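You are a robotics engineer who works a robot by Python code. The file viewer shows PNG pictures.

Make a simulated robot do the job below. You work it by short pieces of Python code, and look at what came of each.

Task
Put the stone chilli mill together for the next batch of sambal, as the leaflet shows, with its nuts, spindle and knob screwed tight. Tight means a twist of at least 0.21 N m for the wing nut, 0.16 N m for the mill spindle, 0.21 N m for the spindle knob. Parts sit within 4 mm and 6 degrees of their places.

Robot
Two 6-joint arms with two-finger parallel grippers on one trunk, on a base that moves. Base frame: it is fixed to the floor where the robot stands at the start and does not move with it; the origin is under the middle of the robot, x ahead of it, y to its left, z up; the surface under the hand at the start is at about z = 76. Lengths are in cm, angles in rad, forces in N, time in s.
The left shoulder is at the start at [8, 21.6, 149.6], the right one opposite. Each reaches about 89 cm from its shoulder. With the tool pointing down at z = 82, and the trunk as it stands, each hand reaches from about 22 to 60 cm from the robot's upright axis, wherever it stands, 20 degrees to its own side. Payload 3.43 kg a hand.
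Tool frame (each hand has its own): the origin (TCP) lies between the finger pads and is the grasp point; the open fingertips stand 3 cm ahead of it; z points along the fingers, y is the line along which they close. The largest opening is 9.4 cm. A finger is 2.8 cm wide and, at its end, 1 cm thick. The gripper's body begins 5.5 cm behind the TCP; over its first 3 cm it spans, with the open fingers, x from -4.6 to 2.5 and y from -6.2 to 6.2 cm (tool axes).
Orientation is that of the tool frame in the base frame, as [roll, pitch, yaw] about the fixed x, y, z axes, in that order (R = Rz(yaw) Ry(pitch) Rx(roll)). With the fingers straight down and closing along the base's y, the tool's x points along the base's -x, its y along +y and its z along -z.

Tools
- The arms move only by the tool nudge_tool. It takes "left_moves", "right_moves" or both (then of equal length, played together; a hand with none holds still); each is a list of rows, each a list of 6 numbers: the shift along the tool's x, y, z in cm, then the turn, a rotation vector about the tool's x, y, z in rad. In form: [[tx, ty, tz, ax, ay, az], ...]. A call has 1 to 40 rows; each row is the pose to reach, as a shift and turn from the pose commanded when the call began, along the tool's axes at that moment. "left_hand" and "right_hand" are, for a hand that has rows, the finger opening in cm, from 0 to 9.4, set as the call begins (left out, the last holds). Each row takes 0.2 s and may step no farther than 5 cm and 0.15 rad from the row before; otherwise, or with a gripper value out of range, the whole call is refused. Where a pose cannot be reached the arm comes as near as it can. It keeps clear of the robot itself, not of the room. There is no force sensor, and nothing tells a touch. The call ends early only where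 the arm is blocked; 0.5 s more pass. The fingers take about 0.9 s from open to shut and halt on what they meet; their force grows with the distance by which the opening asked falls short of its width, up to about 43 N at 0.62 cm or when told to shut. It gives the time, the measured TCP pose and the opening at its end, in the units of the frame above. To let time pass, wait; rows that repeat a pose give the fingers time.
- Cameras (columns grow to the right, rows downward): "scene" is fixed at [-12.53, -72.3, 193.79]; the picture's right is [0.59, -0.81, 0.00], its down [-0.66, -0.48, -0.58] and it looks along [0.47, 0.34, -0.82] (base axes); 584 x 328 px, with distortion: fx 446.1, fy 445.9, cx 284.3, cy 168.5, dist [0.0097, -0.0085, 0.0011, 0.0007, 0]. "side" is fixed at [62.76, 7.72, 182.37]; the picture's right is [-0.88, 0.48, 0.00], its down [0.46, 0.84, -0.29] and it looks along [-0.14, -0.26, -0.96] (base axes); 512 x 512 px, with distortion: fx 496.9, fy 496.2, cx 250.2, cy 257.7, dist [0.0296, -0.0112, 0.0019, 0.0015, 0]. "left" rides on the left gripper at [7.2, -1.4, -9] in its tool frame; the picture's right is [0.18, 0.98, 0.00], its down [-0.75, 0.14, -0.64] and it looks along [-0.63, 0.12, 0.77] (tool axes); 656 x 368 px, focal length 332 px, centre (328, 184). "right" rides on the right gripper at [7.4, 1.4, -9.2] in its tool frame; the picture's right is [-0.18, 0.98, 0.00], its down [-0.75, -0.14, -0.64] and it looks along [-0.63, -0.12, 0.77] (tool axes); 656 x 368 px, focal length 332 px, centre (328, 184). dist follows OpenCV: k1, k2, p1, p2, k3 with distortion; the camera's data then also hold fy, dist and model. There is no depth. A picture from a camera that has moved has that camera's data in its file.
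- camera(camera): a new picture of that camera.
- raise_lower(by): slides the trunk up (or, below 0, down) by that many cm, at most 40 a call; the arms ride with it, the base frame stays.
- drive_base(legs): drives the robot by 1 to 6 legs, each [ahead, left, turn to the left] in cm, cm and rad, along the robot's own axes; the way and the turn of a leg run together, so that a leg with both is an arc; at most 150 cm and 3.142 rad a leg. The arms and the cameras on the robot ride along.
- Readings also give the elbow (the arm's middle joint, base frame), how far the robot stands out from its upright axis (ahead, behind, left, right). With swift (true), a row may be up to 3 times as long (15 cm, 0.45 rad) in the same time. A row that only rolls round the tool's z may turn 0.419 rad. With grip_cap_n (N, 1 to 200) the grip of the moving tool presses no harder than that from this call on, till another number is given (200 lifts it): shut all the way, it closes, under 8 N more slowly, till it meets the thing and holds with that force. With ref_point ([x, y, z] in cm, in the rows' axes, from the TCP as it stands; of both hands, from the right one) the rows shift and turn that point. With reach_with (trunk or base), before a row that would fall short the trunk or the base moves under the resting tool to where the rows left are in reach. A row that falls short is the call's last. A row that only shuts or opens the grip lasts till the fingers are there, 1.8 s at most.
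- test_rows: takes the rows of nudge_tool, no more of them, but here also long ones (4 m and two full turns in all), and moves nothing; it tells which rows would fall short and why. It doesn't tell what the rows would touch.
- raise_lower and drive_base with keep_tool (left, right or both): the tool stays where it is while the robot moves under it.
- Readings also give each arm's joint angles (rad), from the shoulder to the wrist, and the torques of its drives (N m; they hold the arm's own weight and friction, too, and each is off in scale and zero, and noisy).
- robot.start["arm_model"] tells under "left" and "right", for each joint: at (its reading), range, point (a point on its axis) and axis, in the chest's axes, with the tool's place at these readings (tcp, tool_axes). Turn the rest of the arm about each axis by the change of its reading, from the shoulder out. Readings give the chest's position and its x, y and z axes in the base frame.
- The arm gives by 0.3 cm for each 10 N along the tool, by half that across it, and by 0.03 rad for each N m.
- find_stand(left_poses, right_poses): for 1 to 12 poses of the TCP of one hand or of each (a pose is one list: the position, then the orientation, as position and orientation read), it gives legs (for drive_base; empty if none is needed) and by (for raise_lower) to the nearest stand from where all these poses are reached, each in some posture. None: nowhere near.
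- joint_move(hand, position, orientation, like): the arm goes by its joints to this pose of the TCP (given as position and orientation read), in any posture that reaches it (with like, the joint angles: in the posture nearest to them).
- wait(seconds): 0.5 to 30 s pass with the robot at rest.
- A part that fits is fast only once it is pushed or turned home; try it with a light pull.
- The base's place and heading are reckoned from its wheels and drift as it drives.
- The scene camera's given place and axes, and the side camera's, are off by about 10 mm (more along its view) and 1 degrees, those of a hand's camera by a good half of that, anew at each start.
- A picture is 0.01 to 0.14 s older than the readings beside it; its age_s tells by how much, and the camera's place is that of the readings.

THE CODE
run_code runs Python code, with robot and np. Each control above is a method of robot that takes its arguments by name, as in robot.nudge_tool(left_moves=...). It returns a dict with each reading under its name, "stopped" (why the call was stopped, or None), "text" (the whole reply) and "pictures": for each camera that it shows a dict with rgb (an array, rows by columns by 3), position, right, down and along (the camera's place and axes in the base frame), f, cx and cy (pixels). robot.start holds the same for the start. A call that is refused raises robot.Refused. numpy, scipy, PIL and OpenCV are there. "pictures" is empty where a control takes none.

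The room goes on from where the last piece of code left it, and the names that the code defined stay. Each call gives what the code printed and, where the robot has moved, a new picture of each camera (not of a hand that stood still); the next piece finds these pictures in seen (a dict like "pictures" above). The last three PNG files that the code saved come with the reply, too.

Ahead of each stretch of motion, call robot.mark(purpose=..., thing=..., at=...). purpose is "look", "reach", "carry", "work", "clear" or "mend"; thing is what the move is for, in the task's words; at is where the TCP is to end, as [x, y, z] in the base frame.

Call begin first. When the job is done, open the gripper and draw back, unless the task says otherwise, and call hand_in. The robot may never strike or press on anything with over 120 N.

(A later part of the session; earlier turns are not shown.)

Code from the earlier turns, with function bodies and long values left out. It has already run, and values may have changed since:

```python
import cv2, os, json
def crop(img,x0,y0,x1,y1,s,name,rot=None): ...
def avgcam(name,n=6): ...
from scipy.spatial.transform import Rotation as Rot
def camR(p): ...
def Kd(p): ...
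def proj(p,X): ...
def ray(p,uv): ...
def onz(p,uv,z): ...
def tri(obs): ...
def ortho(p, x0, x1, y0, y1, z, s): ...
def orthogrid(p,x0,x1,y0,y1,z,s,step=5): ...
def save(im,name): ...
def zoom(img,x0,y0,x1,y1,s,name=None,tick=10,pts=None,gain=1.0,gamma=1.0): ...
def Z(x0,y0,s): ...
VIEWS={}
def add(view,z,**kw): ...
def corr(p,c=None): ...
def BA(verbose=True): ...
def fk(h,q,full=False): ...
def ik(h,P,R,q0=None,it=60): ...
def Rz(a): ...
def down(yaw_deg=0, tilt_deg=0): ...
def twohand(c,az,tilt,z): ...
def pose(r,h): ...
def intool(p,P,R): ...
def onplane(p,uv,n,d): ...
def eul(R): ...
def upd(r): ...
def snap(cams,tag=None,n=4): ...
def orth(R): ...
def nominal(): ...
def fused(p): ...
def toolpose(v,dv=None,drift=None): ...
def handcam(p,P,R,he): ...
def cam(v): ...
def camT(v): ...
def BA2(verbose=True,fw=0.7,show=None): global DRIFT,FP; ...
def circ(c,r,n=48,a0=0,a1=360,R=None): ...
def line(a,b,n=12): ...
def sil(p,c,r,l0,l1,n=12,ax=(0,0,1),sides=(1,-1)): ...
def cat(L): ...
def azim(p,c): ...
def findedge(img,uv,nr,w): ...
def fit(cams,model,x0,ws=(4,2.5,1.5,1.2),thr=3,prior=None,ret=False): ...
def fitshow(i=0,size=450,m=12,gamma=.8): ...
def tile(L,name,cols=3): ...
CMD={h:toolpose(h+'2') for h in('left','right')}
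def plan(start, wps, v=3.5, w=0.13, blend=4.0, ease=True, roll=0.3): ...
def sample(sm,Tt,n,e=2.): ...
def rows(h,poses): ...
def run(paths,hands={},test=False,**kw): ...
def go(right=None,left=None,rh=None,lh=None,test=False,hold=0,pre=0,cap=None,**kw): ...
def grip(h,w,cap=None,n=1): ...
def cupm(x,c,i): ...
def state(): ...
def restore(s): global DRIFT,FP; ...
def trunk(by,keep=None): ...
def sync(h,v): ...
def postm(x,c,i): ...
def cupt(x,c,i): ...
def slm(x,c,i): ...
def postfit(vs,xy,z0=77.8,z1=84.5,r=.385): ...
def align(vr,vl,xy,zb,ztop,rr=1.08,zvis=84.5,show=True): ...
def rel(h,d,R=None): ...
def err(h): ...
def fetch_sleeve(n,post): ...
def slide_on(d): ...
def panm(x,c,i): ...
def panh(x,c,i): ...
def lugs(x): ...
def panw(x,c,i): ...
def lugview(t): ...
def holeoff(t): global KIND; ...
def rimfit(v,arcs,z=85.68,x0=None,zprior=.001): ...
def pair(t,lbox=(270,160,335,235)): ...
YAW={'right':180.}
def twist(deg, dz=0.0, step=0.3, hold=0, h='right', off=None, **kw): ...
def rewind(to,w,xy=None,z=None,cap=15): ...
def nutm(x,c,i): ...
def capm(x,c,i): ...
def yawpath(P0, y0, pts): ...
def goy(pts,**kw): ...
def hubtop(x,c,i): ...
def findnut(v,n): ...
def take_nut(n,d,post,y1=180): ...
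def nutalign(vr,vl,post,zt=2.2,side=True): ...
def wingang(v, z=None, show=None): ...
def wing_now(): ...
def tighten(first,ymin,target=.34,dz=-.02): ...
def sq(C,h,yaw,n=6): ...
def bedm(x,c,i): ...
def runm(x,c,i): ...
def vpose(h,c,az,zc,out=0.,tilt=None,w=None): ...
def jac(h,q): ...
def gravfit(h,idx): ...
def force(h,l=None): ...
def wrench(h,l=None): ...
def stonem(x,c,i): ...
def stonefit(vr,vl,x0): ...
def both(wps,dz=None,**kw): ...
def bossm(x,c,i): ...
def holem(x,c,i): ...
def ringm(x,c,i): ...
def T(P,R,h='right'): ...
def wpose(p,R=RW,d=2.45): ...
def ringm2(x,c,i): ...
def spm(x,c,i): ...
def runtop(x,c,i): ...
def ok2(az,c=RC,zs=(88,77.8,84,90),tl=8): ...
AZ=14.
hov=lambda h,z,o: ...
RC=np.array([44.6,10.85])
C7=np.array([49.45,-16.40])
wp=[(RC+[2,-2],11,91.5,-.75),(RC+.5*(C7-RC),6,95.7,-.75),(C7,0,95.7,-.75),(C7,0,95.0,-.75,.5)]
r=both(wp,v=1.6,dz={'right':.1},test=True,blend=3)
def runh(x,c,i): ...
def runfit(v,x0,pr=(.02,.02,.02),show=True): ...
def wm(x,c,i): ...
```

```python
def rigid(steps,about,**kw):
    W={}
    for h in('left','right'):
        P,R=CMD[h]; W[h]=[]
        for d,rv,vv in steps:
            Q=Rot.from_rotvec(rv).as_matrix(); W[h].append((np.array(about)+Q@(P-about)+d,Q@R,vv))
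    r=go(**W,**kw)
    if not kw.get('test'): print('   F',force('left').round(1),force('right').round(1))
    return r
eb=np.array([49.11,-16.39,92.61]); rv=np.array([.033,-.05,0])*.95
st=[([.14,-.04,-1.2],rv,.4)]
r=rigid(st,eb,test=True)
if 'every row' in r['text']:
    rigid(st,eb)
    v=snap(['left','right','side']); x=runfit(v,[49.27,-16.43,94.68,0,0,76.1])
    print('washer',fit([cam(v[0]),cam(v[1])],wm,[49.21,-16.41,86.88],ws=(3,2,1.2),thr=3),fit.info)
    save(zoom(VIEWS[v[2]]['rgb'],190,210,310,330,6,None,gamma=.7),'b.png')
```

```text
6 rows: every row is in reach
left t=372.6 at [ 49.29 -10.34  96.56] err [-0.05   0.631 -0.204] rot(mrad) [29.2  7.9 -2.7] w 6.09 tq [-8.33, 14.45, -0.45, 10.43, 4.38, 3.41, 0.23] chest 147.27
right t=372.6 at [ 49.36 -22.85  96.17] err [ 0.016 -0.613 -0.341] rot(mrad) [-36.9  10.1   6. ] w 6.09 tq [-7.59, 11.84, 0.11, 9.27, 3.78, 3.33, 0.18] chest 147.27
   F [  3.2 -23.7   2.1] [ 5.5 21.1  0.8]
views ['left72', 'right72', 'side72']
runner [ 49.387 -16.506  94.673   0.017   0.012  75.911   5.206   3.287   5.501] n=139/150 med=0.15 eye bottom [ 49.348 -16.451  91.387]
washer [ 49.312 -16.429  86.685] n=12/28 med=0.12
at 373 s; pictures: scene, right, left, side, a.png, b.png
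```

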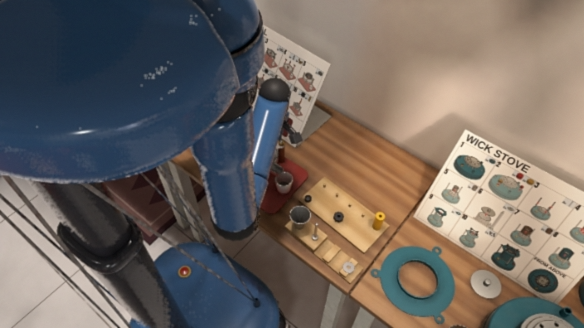

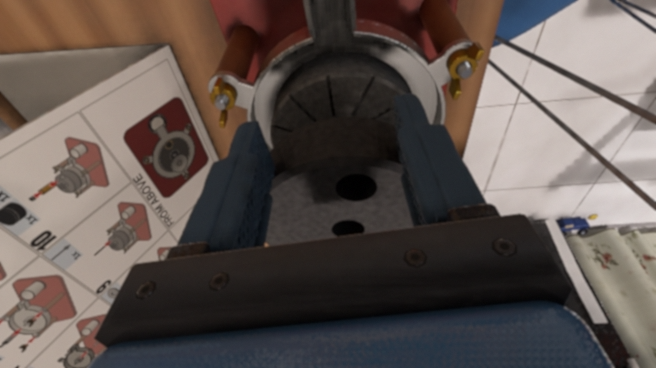

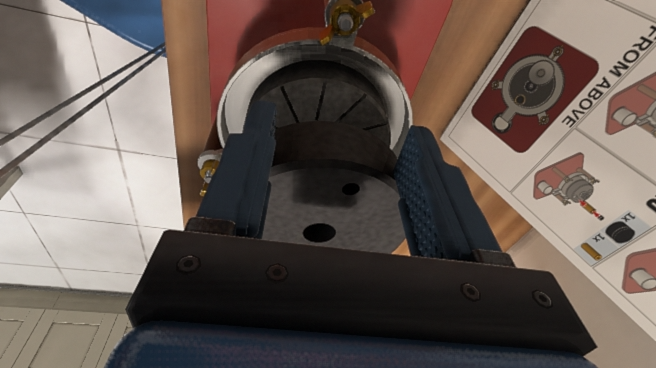

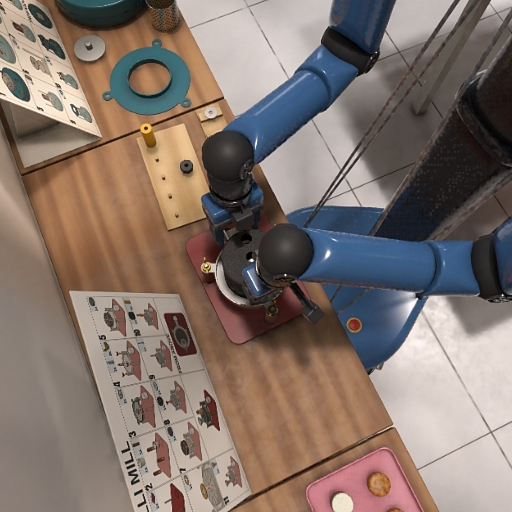

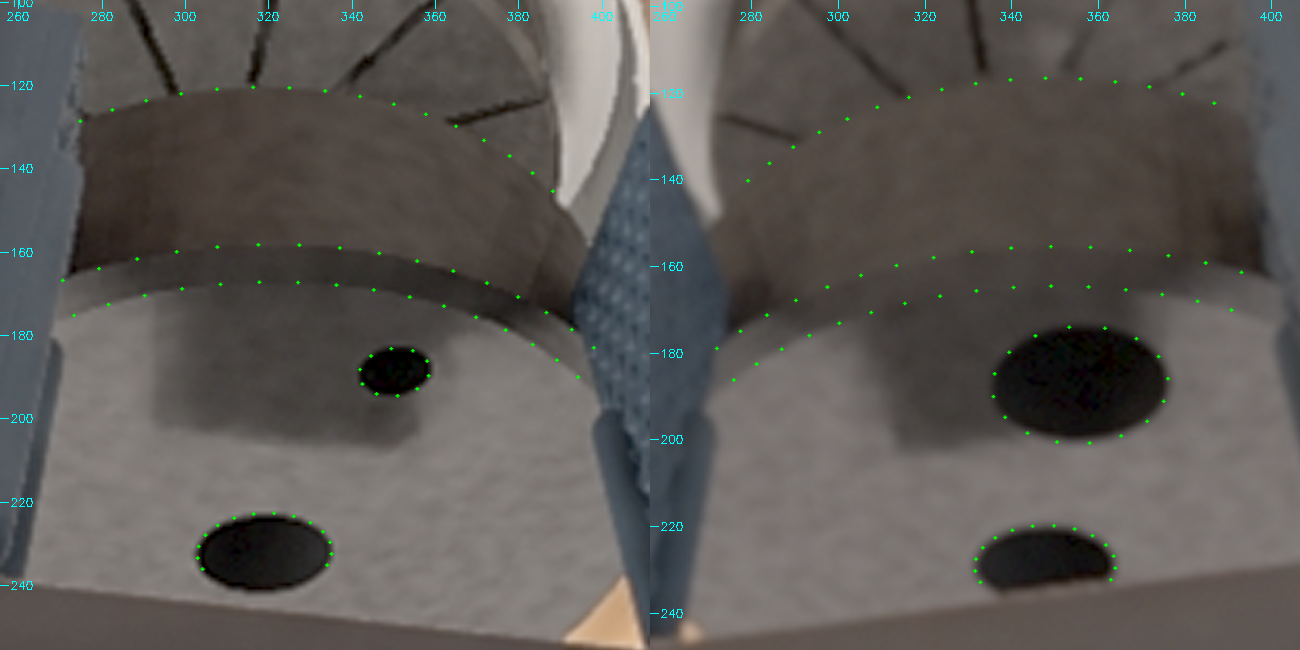

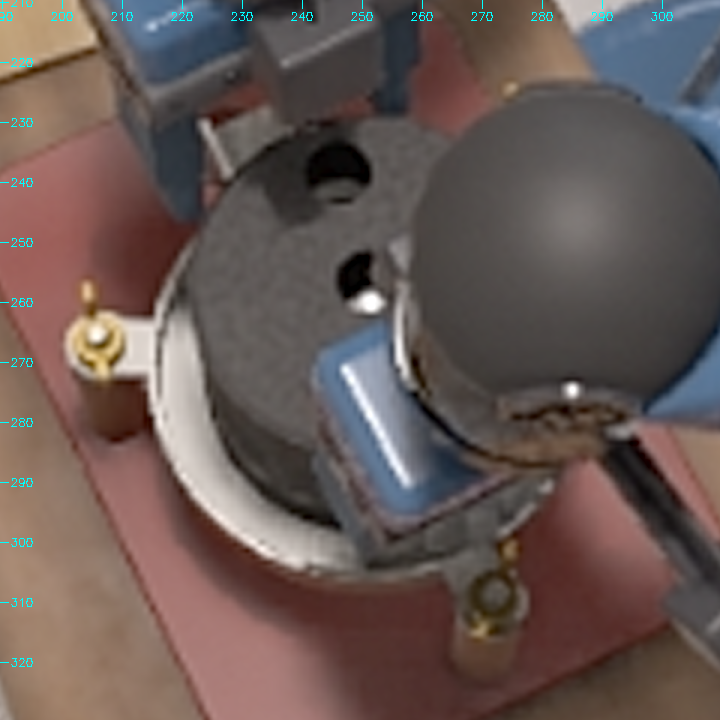

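```python
eb=np.array([49.35,-16.45,91.39]); rv=np.array([-.012,-.008,0])
rigid([([-.04,.01,-.35],rv,.25),([-.04,.01,-1.5],rv,.3)],eb,blend=.1)
v=snap(['left','right','side']); x=runfit(v,[49.32,-16.45,93.17,0,0,76.])
```

```text
left t=374.5 at [ 49.19 -10.15  94.88] err [-0.067  0.747 -0.318] rot(mrad) [29.1  7.  -2.7] w 6.1 tq [-8.22, 13.2, -0.03, 10.06, 4.11, 3.09, 0.24] chest 147.27
right t=374.5 at [ 49.14 -22.72  94.78] err [-0.122 -0.555 -0.3  ] rot(mrad) [-33.8   6.2   5. ] w 6.12 tq [-6.55, 11.95, 0.49, 9.25, 3.49, 3.01, 0.21] chest 147.27
   F [  2.8 -21.9   0.7] [ 4.9 19.1  1.4]
views ['left73', 'right73', 'side73']
runner [ 49.282 -16.414  93.142  -0.014   0.004  76.108   5.198   3.286   5.496] n=142/150 med=0.15 eye bottom [ 49.268 -16.46   89.856]
at 375 s; pictures: scene, right, left, side, a.png
```

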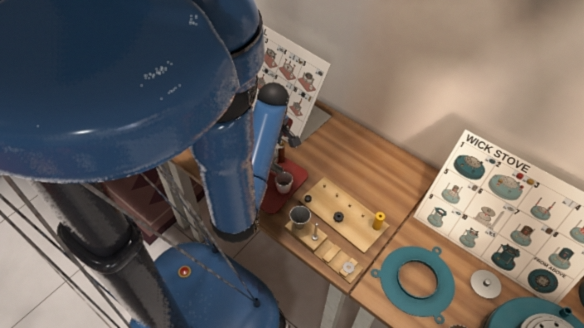

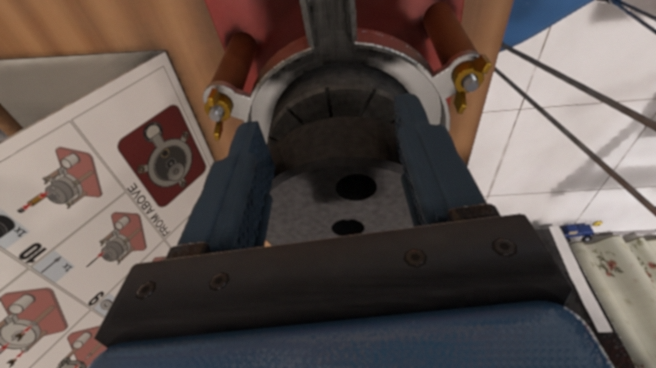

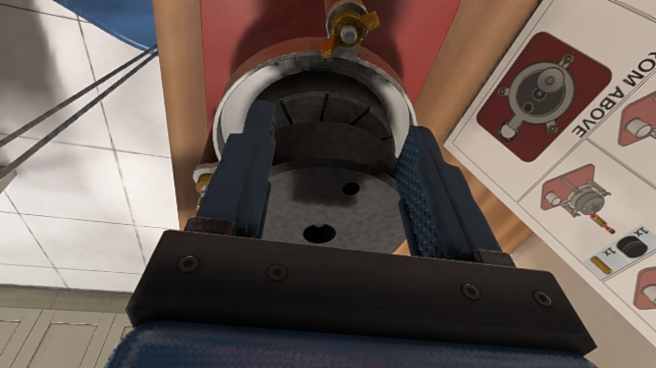

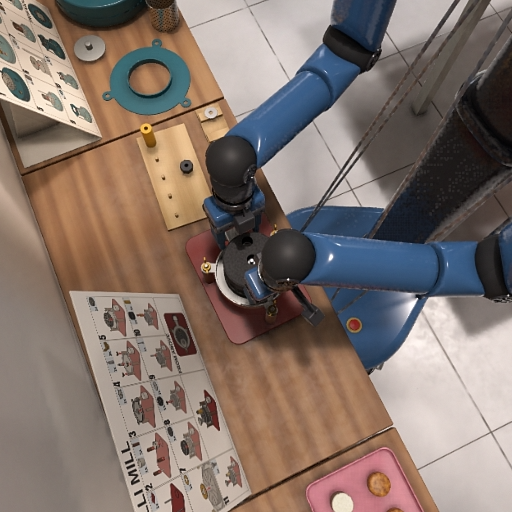

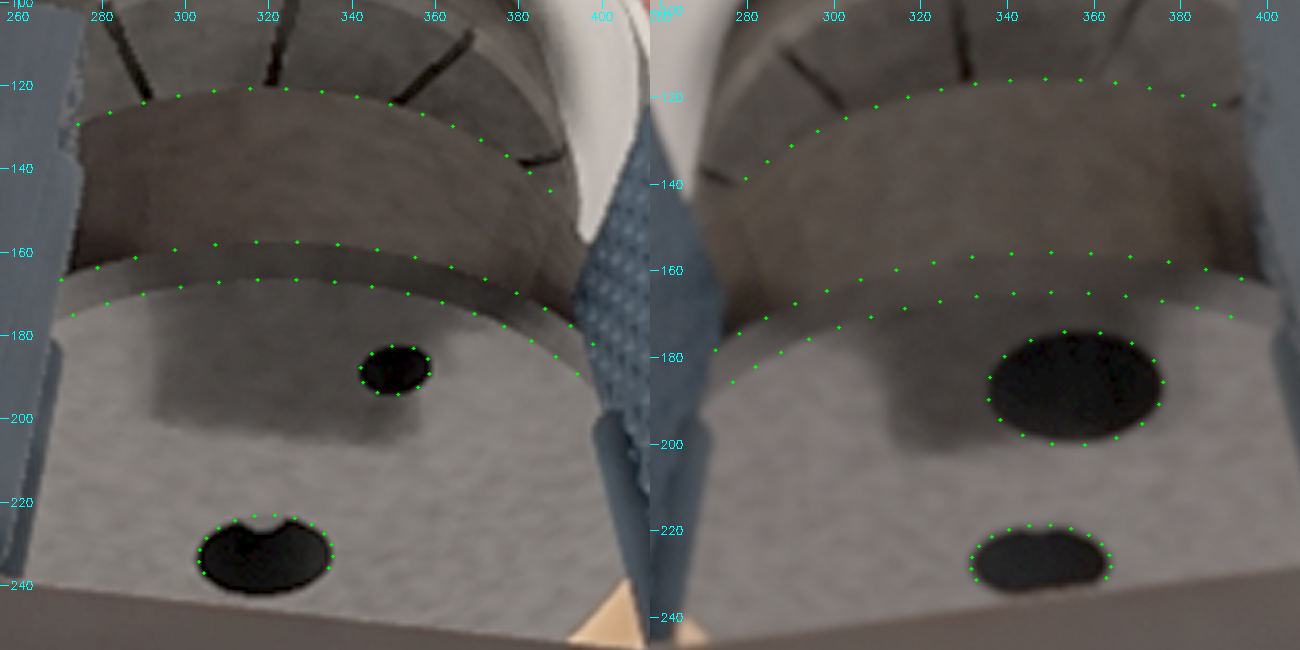

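```python
rigid([([0,-.02,-2.0],[.004,0,0],.6),([0,-.02,-2.78],[.004,0,0],.3)],np.array([49.27,-16.45,91.]),blend=.2)
v=snap(['left','right','side']); x=runfit(v,[49.29,-16.44,90.45,0,0,76.])
```

```text
left t=376.3 at [ 49.03 -10.23  92.48] err [-0.227  0.704  0.04 ] rot(mrad) [33.1 -1.9  0.2] w 6.1 tq [-9.39, 12.28, -0.05, 7.99, 4.67, 3.54, 0.22] chest 147.37
right t=376.3 at [ 49.07 -22.74  92.22] err [-0.192 -0.539 -0.057] rot(mrad) [-35.8   1.2   9.3] w 6.12 tq [-6.38, 10.06, 0.1, 6.86, 3.67, 3.23, 0.19] chest 147.37
   F [  3.9 -25.6  -8.1] [ 6.2 21.1 -8. ]
views ['left74', 'right74', 'side74']
runner [ 49.175 -16.501  90.656  -0.008  -0.     75.854   5.191   3.339   5.486] n=136/150 med=0.21 eye bottom [ 49.176 -16.53   87.317]
at 376 s; pictures: scene, right, left, side, a.png
```

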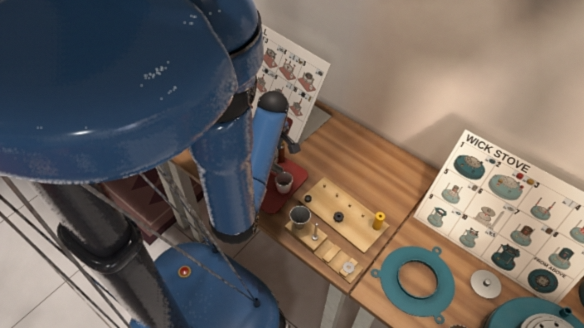

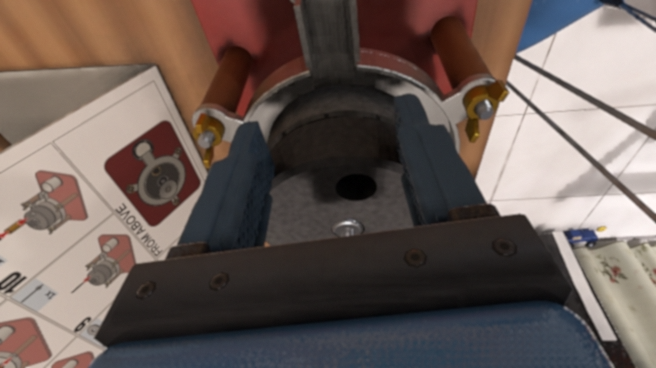

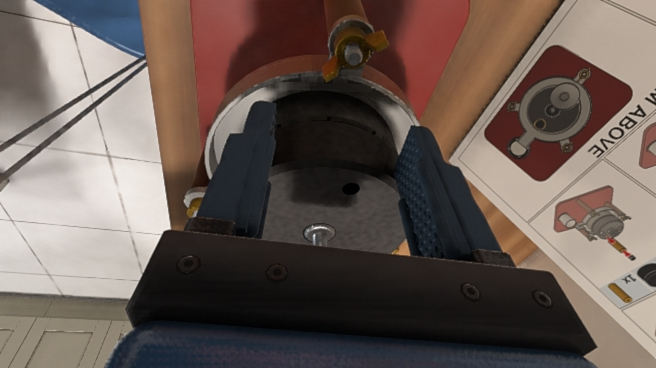

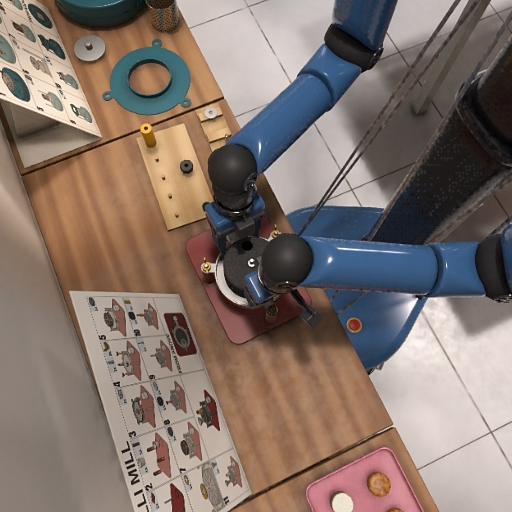

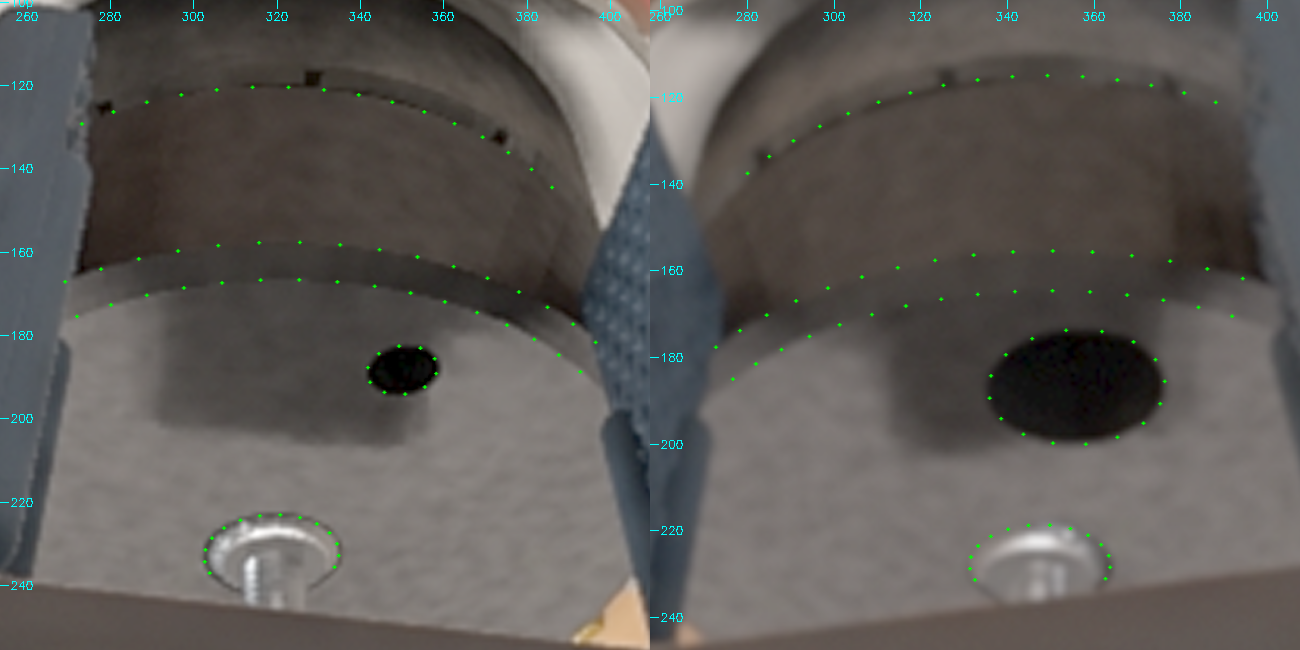

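```python
CC=np.array([49.35,-16.47])
def arcpose(yaw,r=4.62,z=92.1):
    a=np.radians(yaw+180); return (np.array([CC[0]+r*np.cos(a),CC[1]+r*np.sin(a),z]),down(yaw))
PARK=(np.array([50.5,8.5,97.]),down(-90,33))
R_=[rel('right',[0,-.9,.05])+(.4,)]; L_=[rel('left',[0,.9,.05])+(.4,)]
t1=go(right=R_+[arcpose(90)]+[arcpose(y) for y in np.linspace(75,-80,12)],left=L_+[rel('left',[0,4,4]),PARK],test=True,w=.14)
if 'every row' in t1['text']:
    robot.mark(purpose='clear',thing='runner stone',at=R_[0][0].round(1).tolist())
    go(right=R_,left=L_,rh=9.4,cap=200)
    robot.mark(purpose='reach',thing='runner stone',at=arcpose(90)[0].round(1).tolist())
    go(right=[arcpose(90)],left=[rel('left',[0,3.5,4]),PARK])
    v=snap(['left','right','side'])
    tile([zoom(VIEWS[v[0]]['rgb'],240,100,400,240,4.5,None,gamma=.7),zoom(VIEWS[v[1]]['rgb'],200,80,480,255,3.6,None,gamma=.6)[:630]],'a.png')
```

```text
27 rows: every row is in reach
left t=378.2 at [ 49.24 -10.12  92.41] err [-0.017 -0.086 -0.08 ] rot(mrad) [ 2.1 -1.7 -1.8] w 6.0 tq [0.46, 6.03, -0.5, 7.04, 0.11, 0.11, -0.05] chest 147.41
right t=378.2 at [ 49.1  -23.06  92.15] err [-0.162  0.041 -0.177] rot(mrad) [-4.8  1.6 -2.7] w 9.39 tq [0.48, 5.42, 0.19, 6.75, 0.09, 0.41, 0.02] chest 147.41
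left t=380.2 at [50.34  8.48 97.15] err [-0.16 -0.02  0.15] rot(mrad) [-5.  -0.5  1.5] w 6.0 tq [-0.26, 7.65, 0.11, 6.42, 0.48, -0.17, -0.06] chest 147.41
right t=380.2 at [ 49.17 -21.05  92.16] err [-0.18  0.04  0.06] rot(mrad) [1.  2.6 1.8] w 9.39 tq [0.85, 6.96, 0.27, 6.66, -0.03, 0.16, -0.03] chest 147.41
views ['left75', 'right75', 'side75']
at 380 s; pictures: scene, right, left, side, a.png
```

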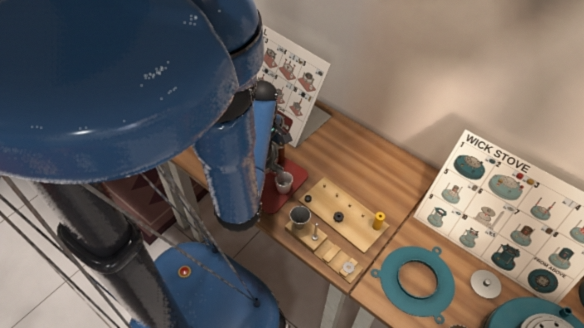

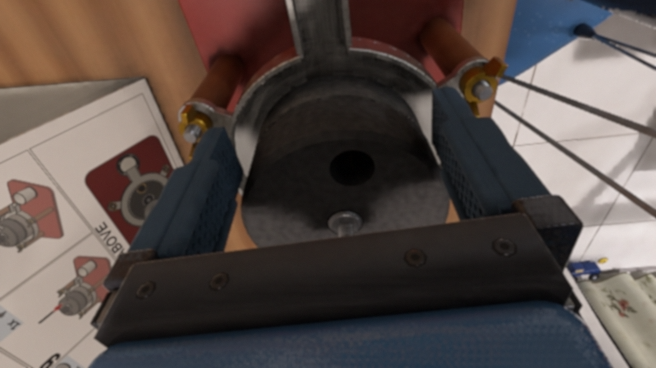

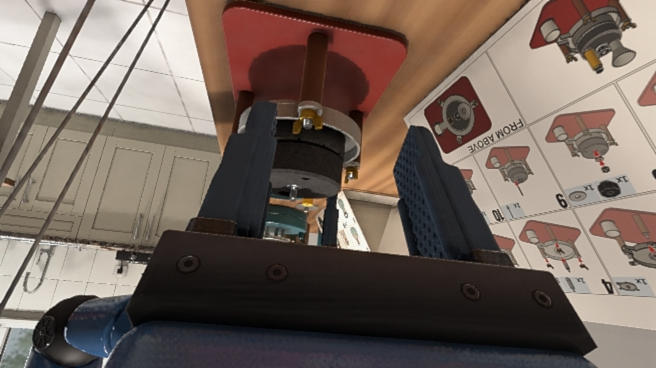

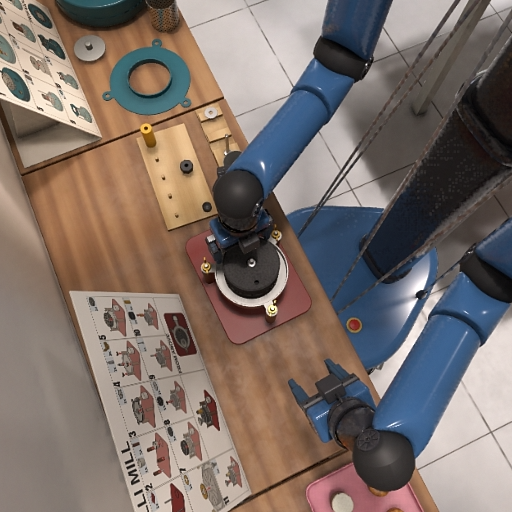

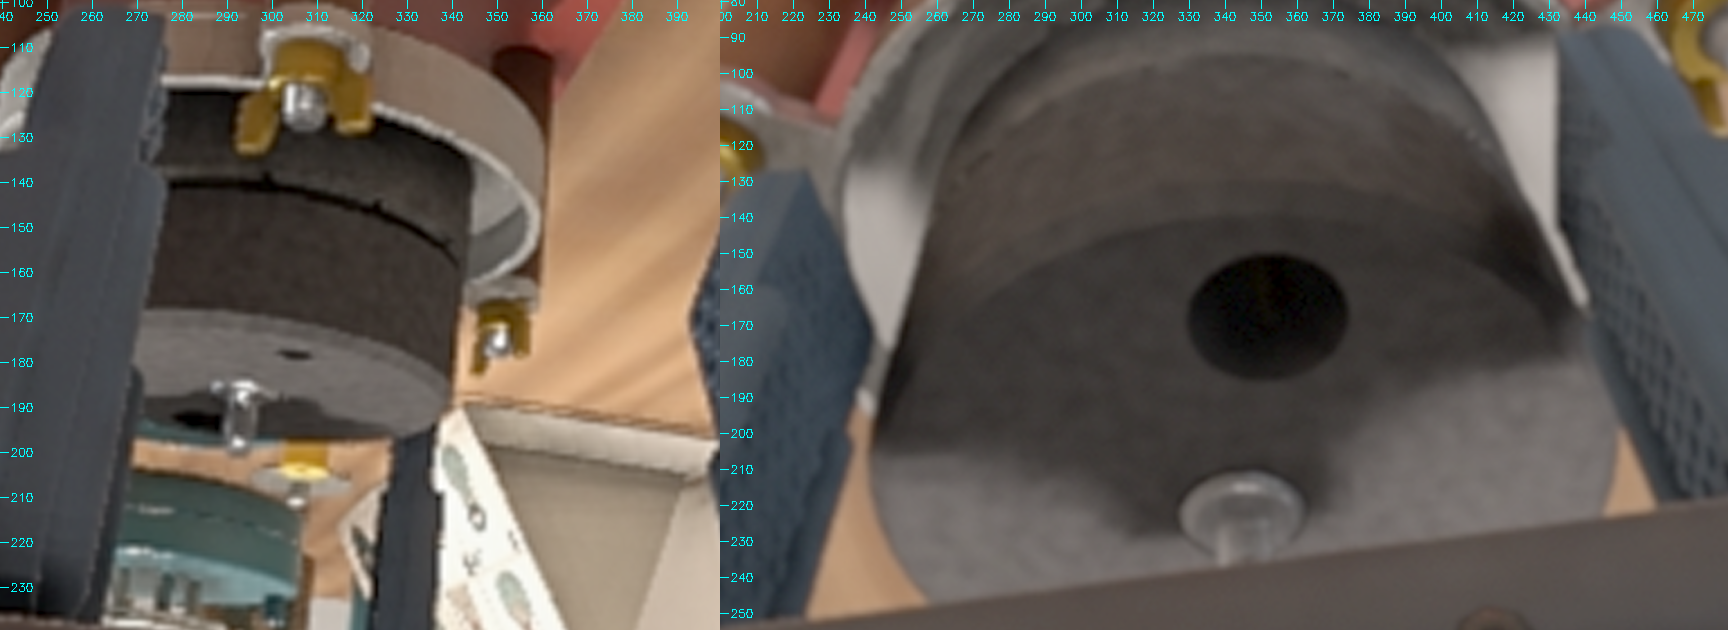

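```python
robot.mark(purpose='work',thing='runner stone',at=arcpose(-78)[0].round(1).tolist())
grip('right',0,cap=10); print(force('right'))
def arcrun(y0,y1,step=7.):
    n=int(np.ceil(abs(y1-y0)/step))+1; vv=np.ones(n); vv[0]=vv[-1]=.5; s=np.cumsum(vv)/vv.sum()
    r=run({'right':[arcpose(y0+(y1-y0)*a) for a in s]}); YAW['right']=y1; print(force('right')); return r
arcrun(90,66)
v=snap(['left','right','side'])
def feedm(x,c,i):
    u=np.array([np.cos(np.radians(x[3])),np.sin(np.radians(x[3])),0]); a=azim(c,x[:3])
    return cat([circ(x[:3]-u*3.6,1.005,16),circ(x[:3],.935,10,a-100,a+100),circ(x[:3],5.19,12,a-40,a+40)])
for k,a0 in(('right75',76),(v[1],52)):
    print(k,fit([cam(k)],feedm,[49.28,-16.45,90.55,a0],ws=(4,2,1.2),thr=2,prior=[1,1,.05,20]),fit.info)
tile([zoom(VIEWS[v[0]]['rgb'],240,100,400,240,4.5,None,gamma=.7),zoom(VIEWS[v[1]]['rgb'],200,80,480,255,3.6,None,gamma=.6)[:630]],'a.png')
```

```text
right t=381.3 at [ 49.18 -21.08  92.11] err [-0.17  0.01  0.01] rot(mrad) [ 0.   1.6 -0.2] w 8.97 tq [-0.58, 8.78, 0.21, 6.73, 0.18, 0.17, 0.0] chest 147.41
[-0.173  1.303  1.941]
right t=382.5 at [ 47.28 -20.9   92.01] err [-0.191 -0.209 -0.09 ] rot(mrad) [-8.   1.8  0.7] w 8.36 tq [-1.4, 9.92, 0.68, 7.14, 0.4, 1.32, 0.12] chest 147.33
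[ 3.466  4.65  -0.294]
views ['left76', 'right76', 'side76']
right75 [ 49.184 -16.62   90.875  77.061] n=34/38 med=0.15
right76 [ 49.262 -16.379  90.68   58.752] n=37/38 med=0.25
at 383 s; pictures: scene, right, side, a.png
```

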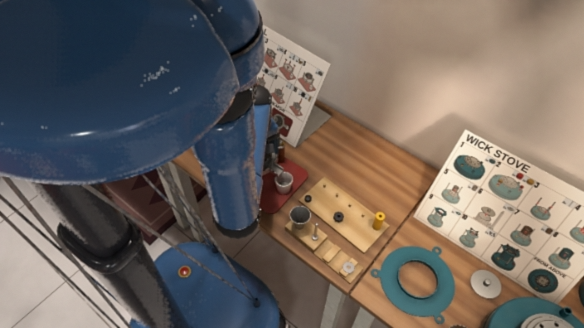

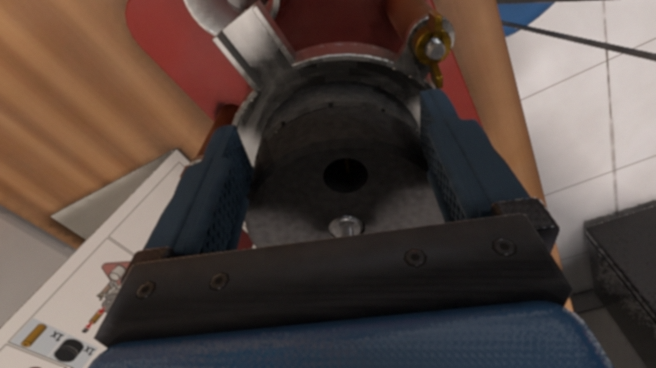

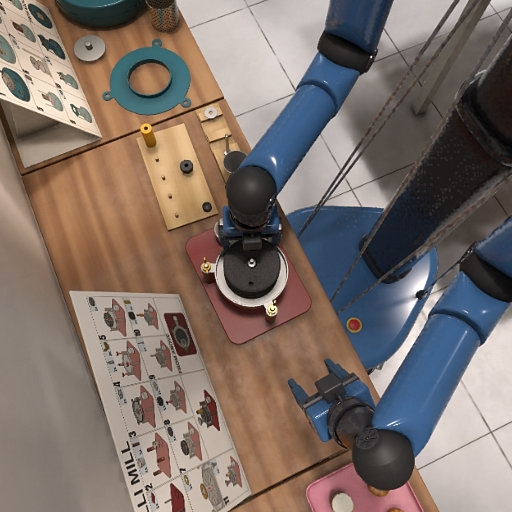

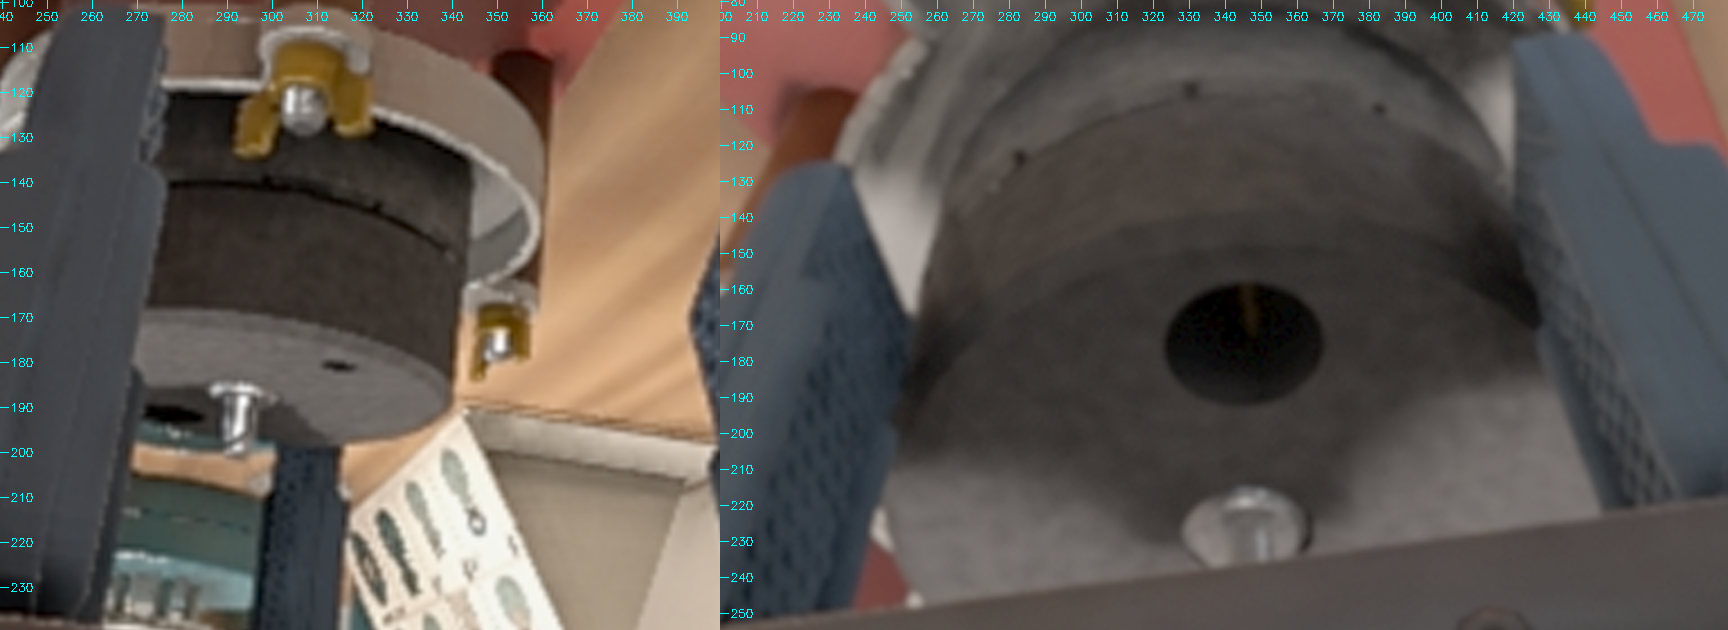

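```python
def arcrun(y0,y1,step=7.,w=None):
    n=int(np.ceil(abs(y1-y0)/step))+1; vv=np.ones(n); vv[0]=vv[-1]=.5; s=np.cumsum(vv)/vv.sum()
    ps=[arcpose(y0+(y1-y0)*a) for a in s]
    t=robot.test_rows(right_moves=rows('right',ps))['text']
    if 'every row' not in t: print(t); return
    r=run({'right':ps},{'right':w} if w else {}); YAW['right']=y1; print(force('right')); return r
arcrun(66,-79,w=8.1)
v=snap(['left','right','side'])
for a0 in(-86,-75):
    x=fit([cam(v[1])],feedm,[49.28,-16.45,90.62,a0],ws=(6,4,2,1.2),thr=2,prior=[1,1,.05,20]); print(x,fit.info)
tile([zoom(VIEWS[v[0]]['rgb'],240,100,400,240,4.5,None,gamma=.7),cv2.resize(fitshow(0,630,m=40,gamma=.6),(630,630))],'a.png')
```

```text
right t=387.2 at [ 48.25 -11.61  92.09] err [-0.218  0.325 -0.01 ] rot(mrad) [0.3 3.7 3.2] w 8.13 tq [3.24, 8.28, 0.18, 6.36, -1.0, -0.38, 0.1] chest 147.26
[ 1.214 -4.777  1.355]
views ['left77', 'right77', 'side77']
[ 49.187 -16.406  90.805 -78.218] n=34/38 med=0.11
[ 49.177 -16.394  90.823 -78.371] n=33/38 med=0.08
at 387 s; pictures: scene, right, side, a.png
```

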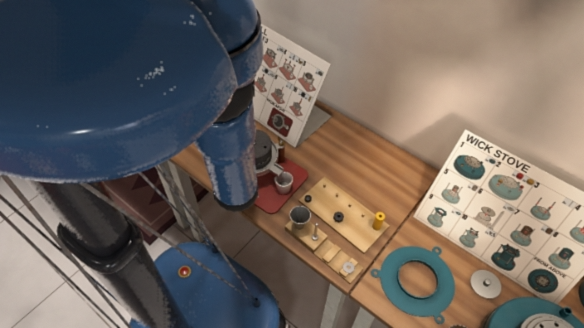

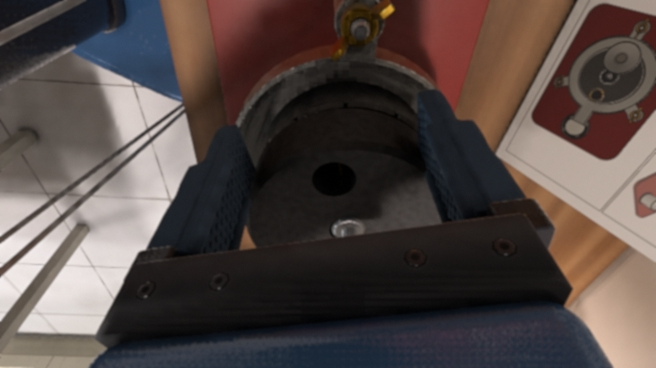

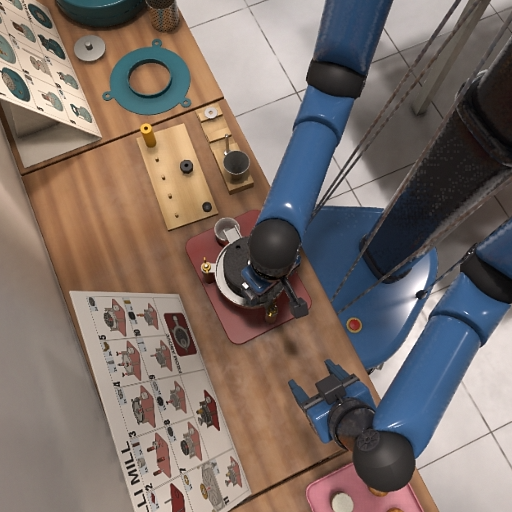

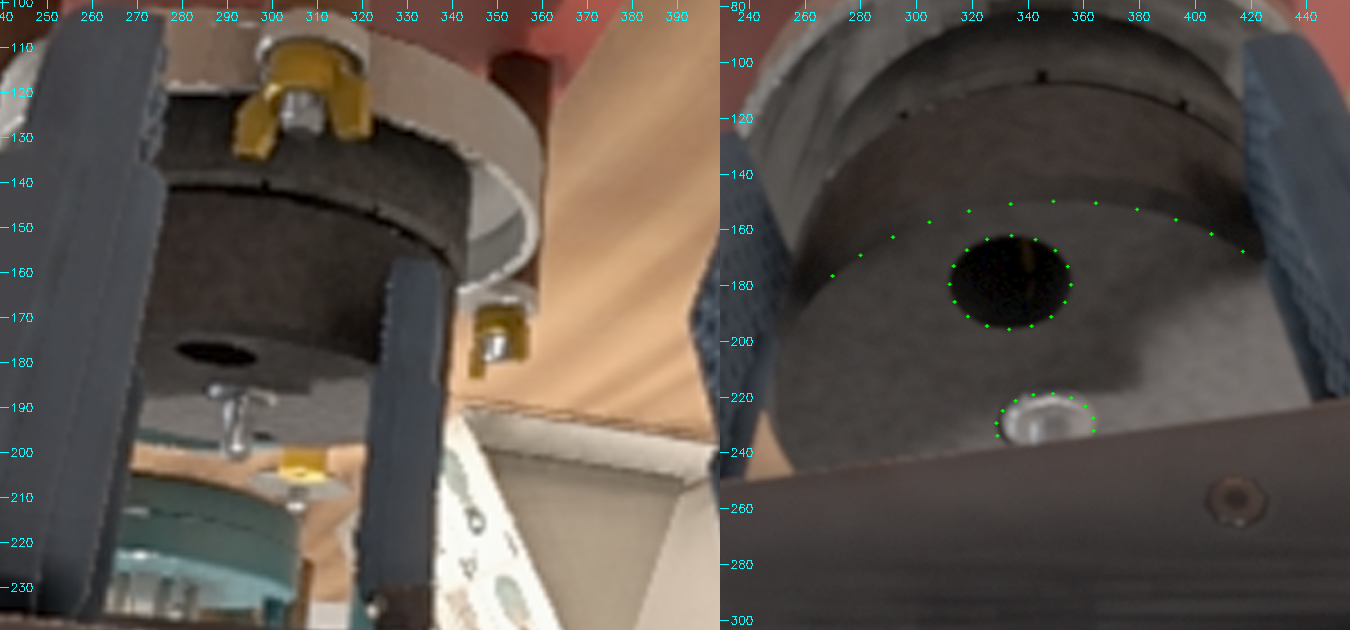

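```python
a=zoom(VIEWS['left60']['rgb'],475,45,645,215,4.5,None,tick=20,gamma=.7); b=zoom(VIEWS['right77']['rgb'],510,0,656,170,4.5,None,tick=20,gamma=.7)
save(np.hstack([a[:765],b[:765]]),'a.png')
```

```text
at 387 s; pictures: a.png
```

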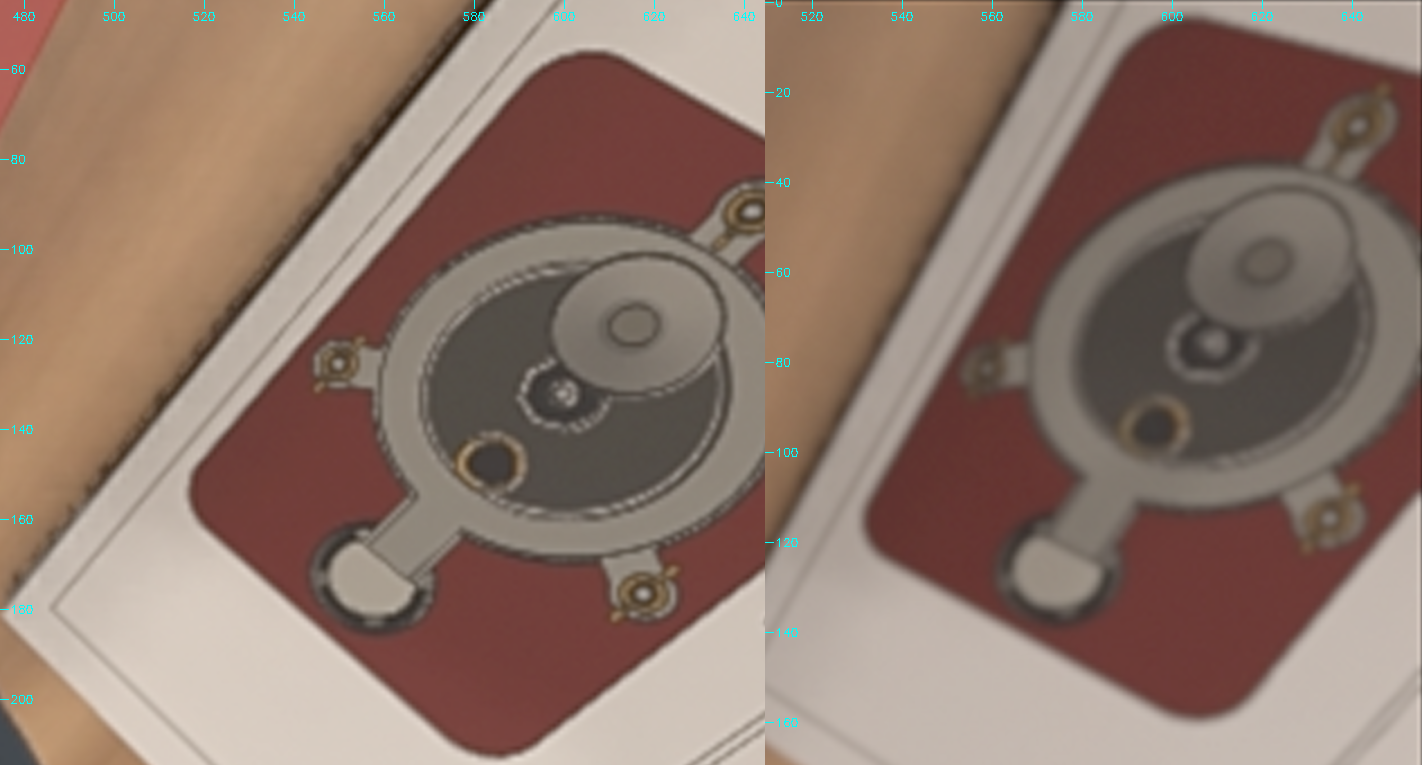

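```python
arcrun(-79,-93.3,step=5.)
v=snap(['left','right','side'])
x=fit([cam(v[1])],feedm,[49.2,-16.42,90.7,-92],ws=(6,4,2,1.2),thr=2,prior=[1,1,.05,20]); print(x,fit.info)
tile([zoom(VIEWS[v[0]]['rgb'],240,100,400,240,4.5,None,gamma=.7),cv2.resize(fitshow(0,630,m=40,gamma=.6),(630,630))],'a.png')
```

```text
right t=388.3 at [ 49.64 -11.57  92.06] err [ 0.024  0.288 -0.04 ] rot(mrad) [4.  0.4 5.8] w 8.14 tq [4.13, 8.91, 0.4, 5.68, -1.12, -0.92, 0.01] chest 147.26
[-0.06  -6.604  1.959]
views ['left78', 'right78', 'side78']
[ 49.428 -16.478  90.743 -90.99 ] n=37/38 med=0.15
at 388 s; pictures: scene, right, side, a.png
```

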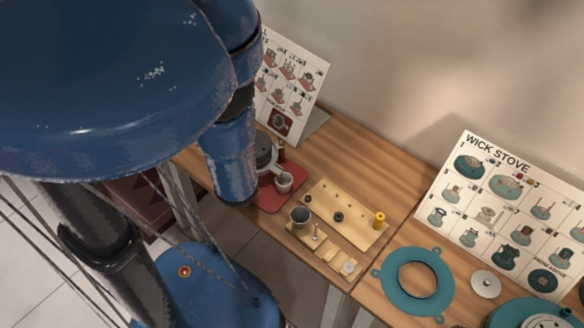

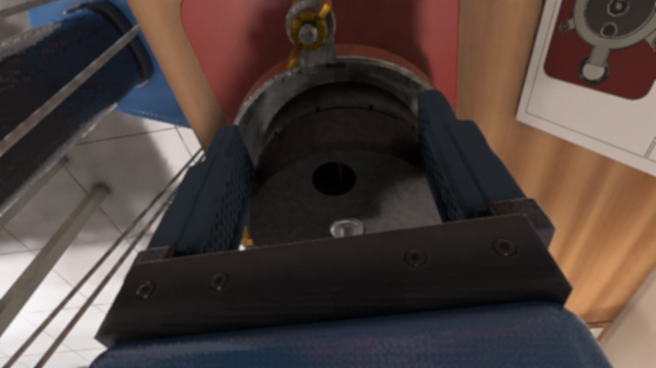

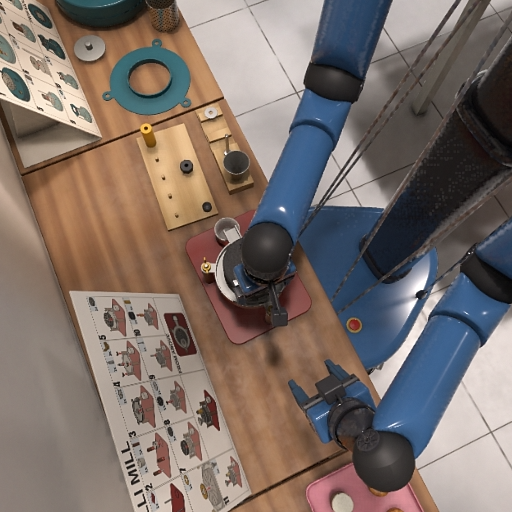

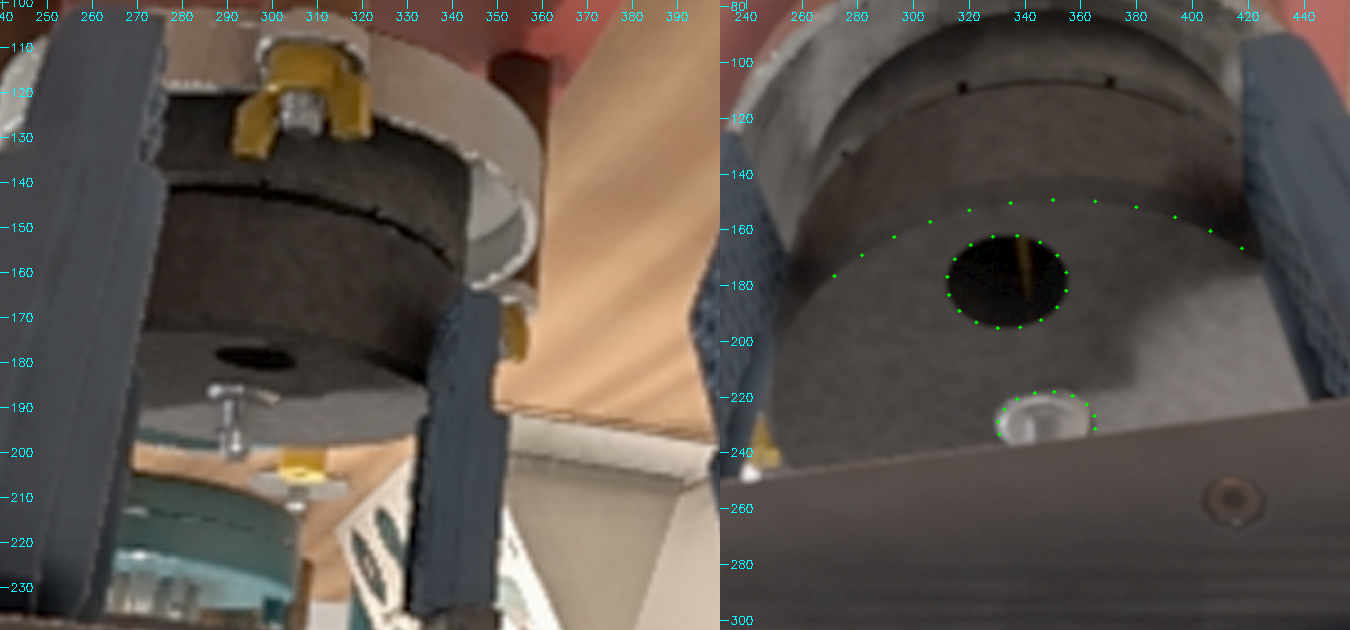

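```python
SW=np.array([38.23,-57.64])
wp=[((49.6,-11.8,96.2),down(-93.3),2.5),((48.5,-24,96.2),down(-75)),((44,-53,90),down(-12,-9)),wpose((*SW,84)),wpose((*SW,80.6))+(2.,)]
r=go(right=wp+[wpose((*SW,77.8),d=2.55)],test=True,blend=3)
if 'every row' in r['text']:
    robot.mark(purpose='clear',thing='runner stone',at=[49.6,-11.8,96.2])
    grip('right',9.4,cap=200)
    go(right=wp[:1]+[((49.3,-15,96.4),down(-90))],blend=2,v=3)
    robot.mark(purpose='reach',thing='steel washer',at=wpose((*SW,77.8))[0].round(1).tolist())
    go(right=wp[1:],rh=4.0,blend=3); YAW['right']=-6.5
    v=snap(['right','left','side','scene']); c=cam(v[0])
    x=fit([c],ringm,[*SW,77.95,1.5,.48],ws=(4,2,1.2),thr=3,prior=[1,1,.01,.3,.3]); print(x,fit.info)
    x=fit([c,cam('right61'),cam('right63'),cam('side56')],ringm,[*SW,77.95,1.5,.48],ws=(3,2,1.2),thr=3,prior=[1,1,.5,.3,.3]); print(x,fit.info)
    tile([fitshow(0,700,m=60),cv2.resize(zoom(VIEWS[v[2]]['rgb'],200,215,305,320,6,None,gamma=.7),(700,700))],'a.png')
```

```text
21 rows: every row is in reach
right t=389.3 at [ 49.53 -11.85  91.98] err [-0.086  0.008 -0.12 ] rot(mrad) [-3.   0.8 -0.2] w 9.38 tq [-0.12, 10.34, 0.13, 6.35, -0.13, 0.04, -0.03] chest 147.28
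right t=390.8 at [ 49.21 -14.83  96.35] err [-0.09  0.17 -0.05] rot(mrad) [-2.   3.6  3.2] w 9.38 tq [0.67, 9.76, 0.04, 6.09, -0.11, 0.08, 0.02] chest 147.28
right t=394.7 at [ 38.62 -57.89  83.08] err [-0.033 -0.202  0.067] rot(mrad) [-4.9  6.1  0.8] w 3.99 tq [-0.13, 5.78, 0.33, 5.99, -0.19, -0.16, 0.07] chest 147.28
views ['right79', 'left79', 'side79', 'scene79']
[ 38.217 -57.762  77.95    1.618   0.441] n=47/48 med=0.27
[ 38.347 -57.872  77.469   1.608   0.49 ] n=180/192 med=0.32
at 395 s; pictures: scene, right, side, a.png
```

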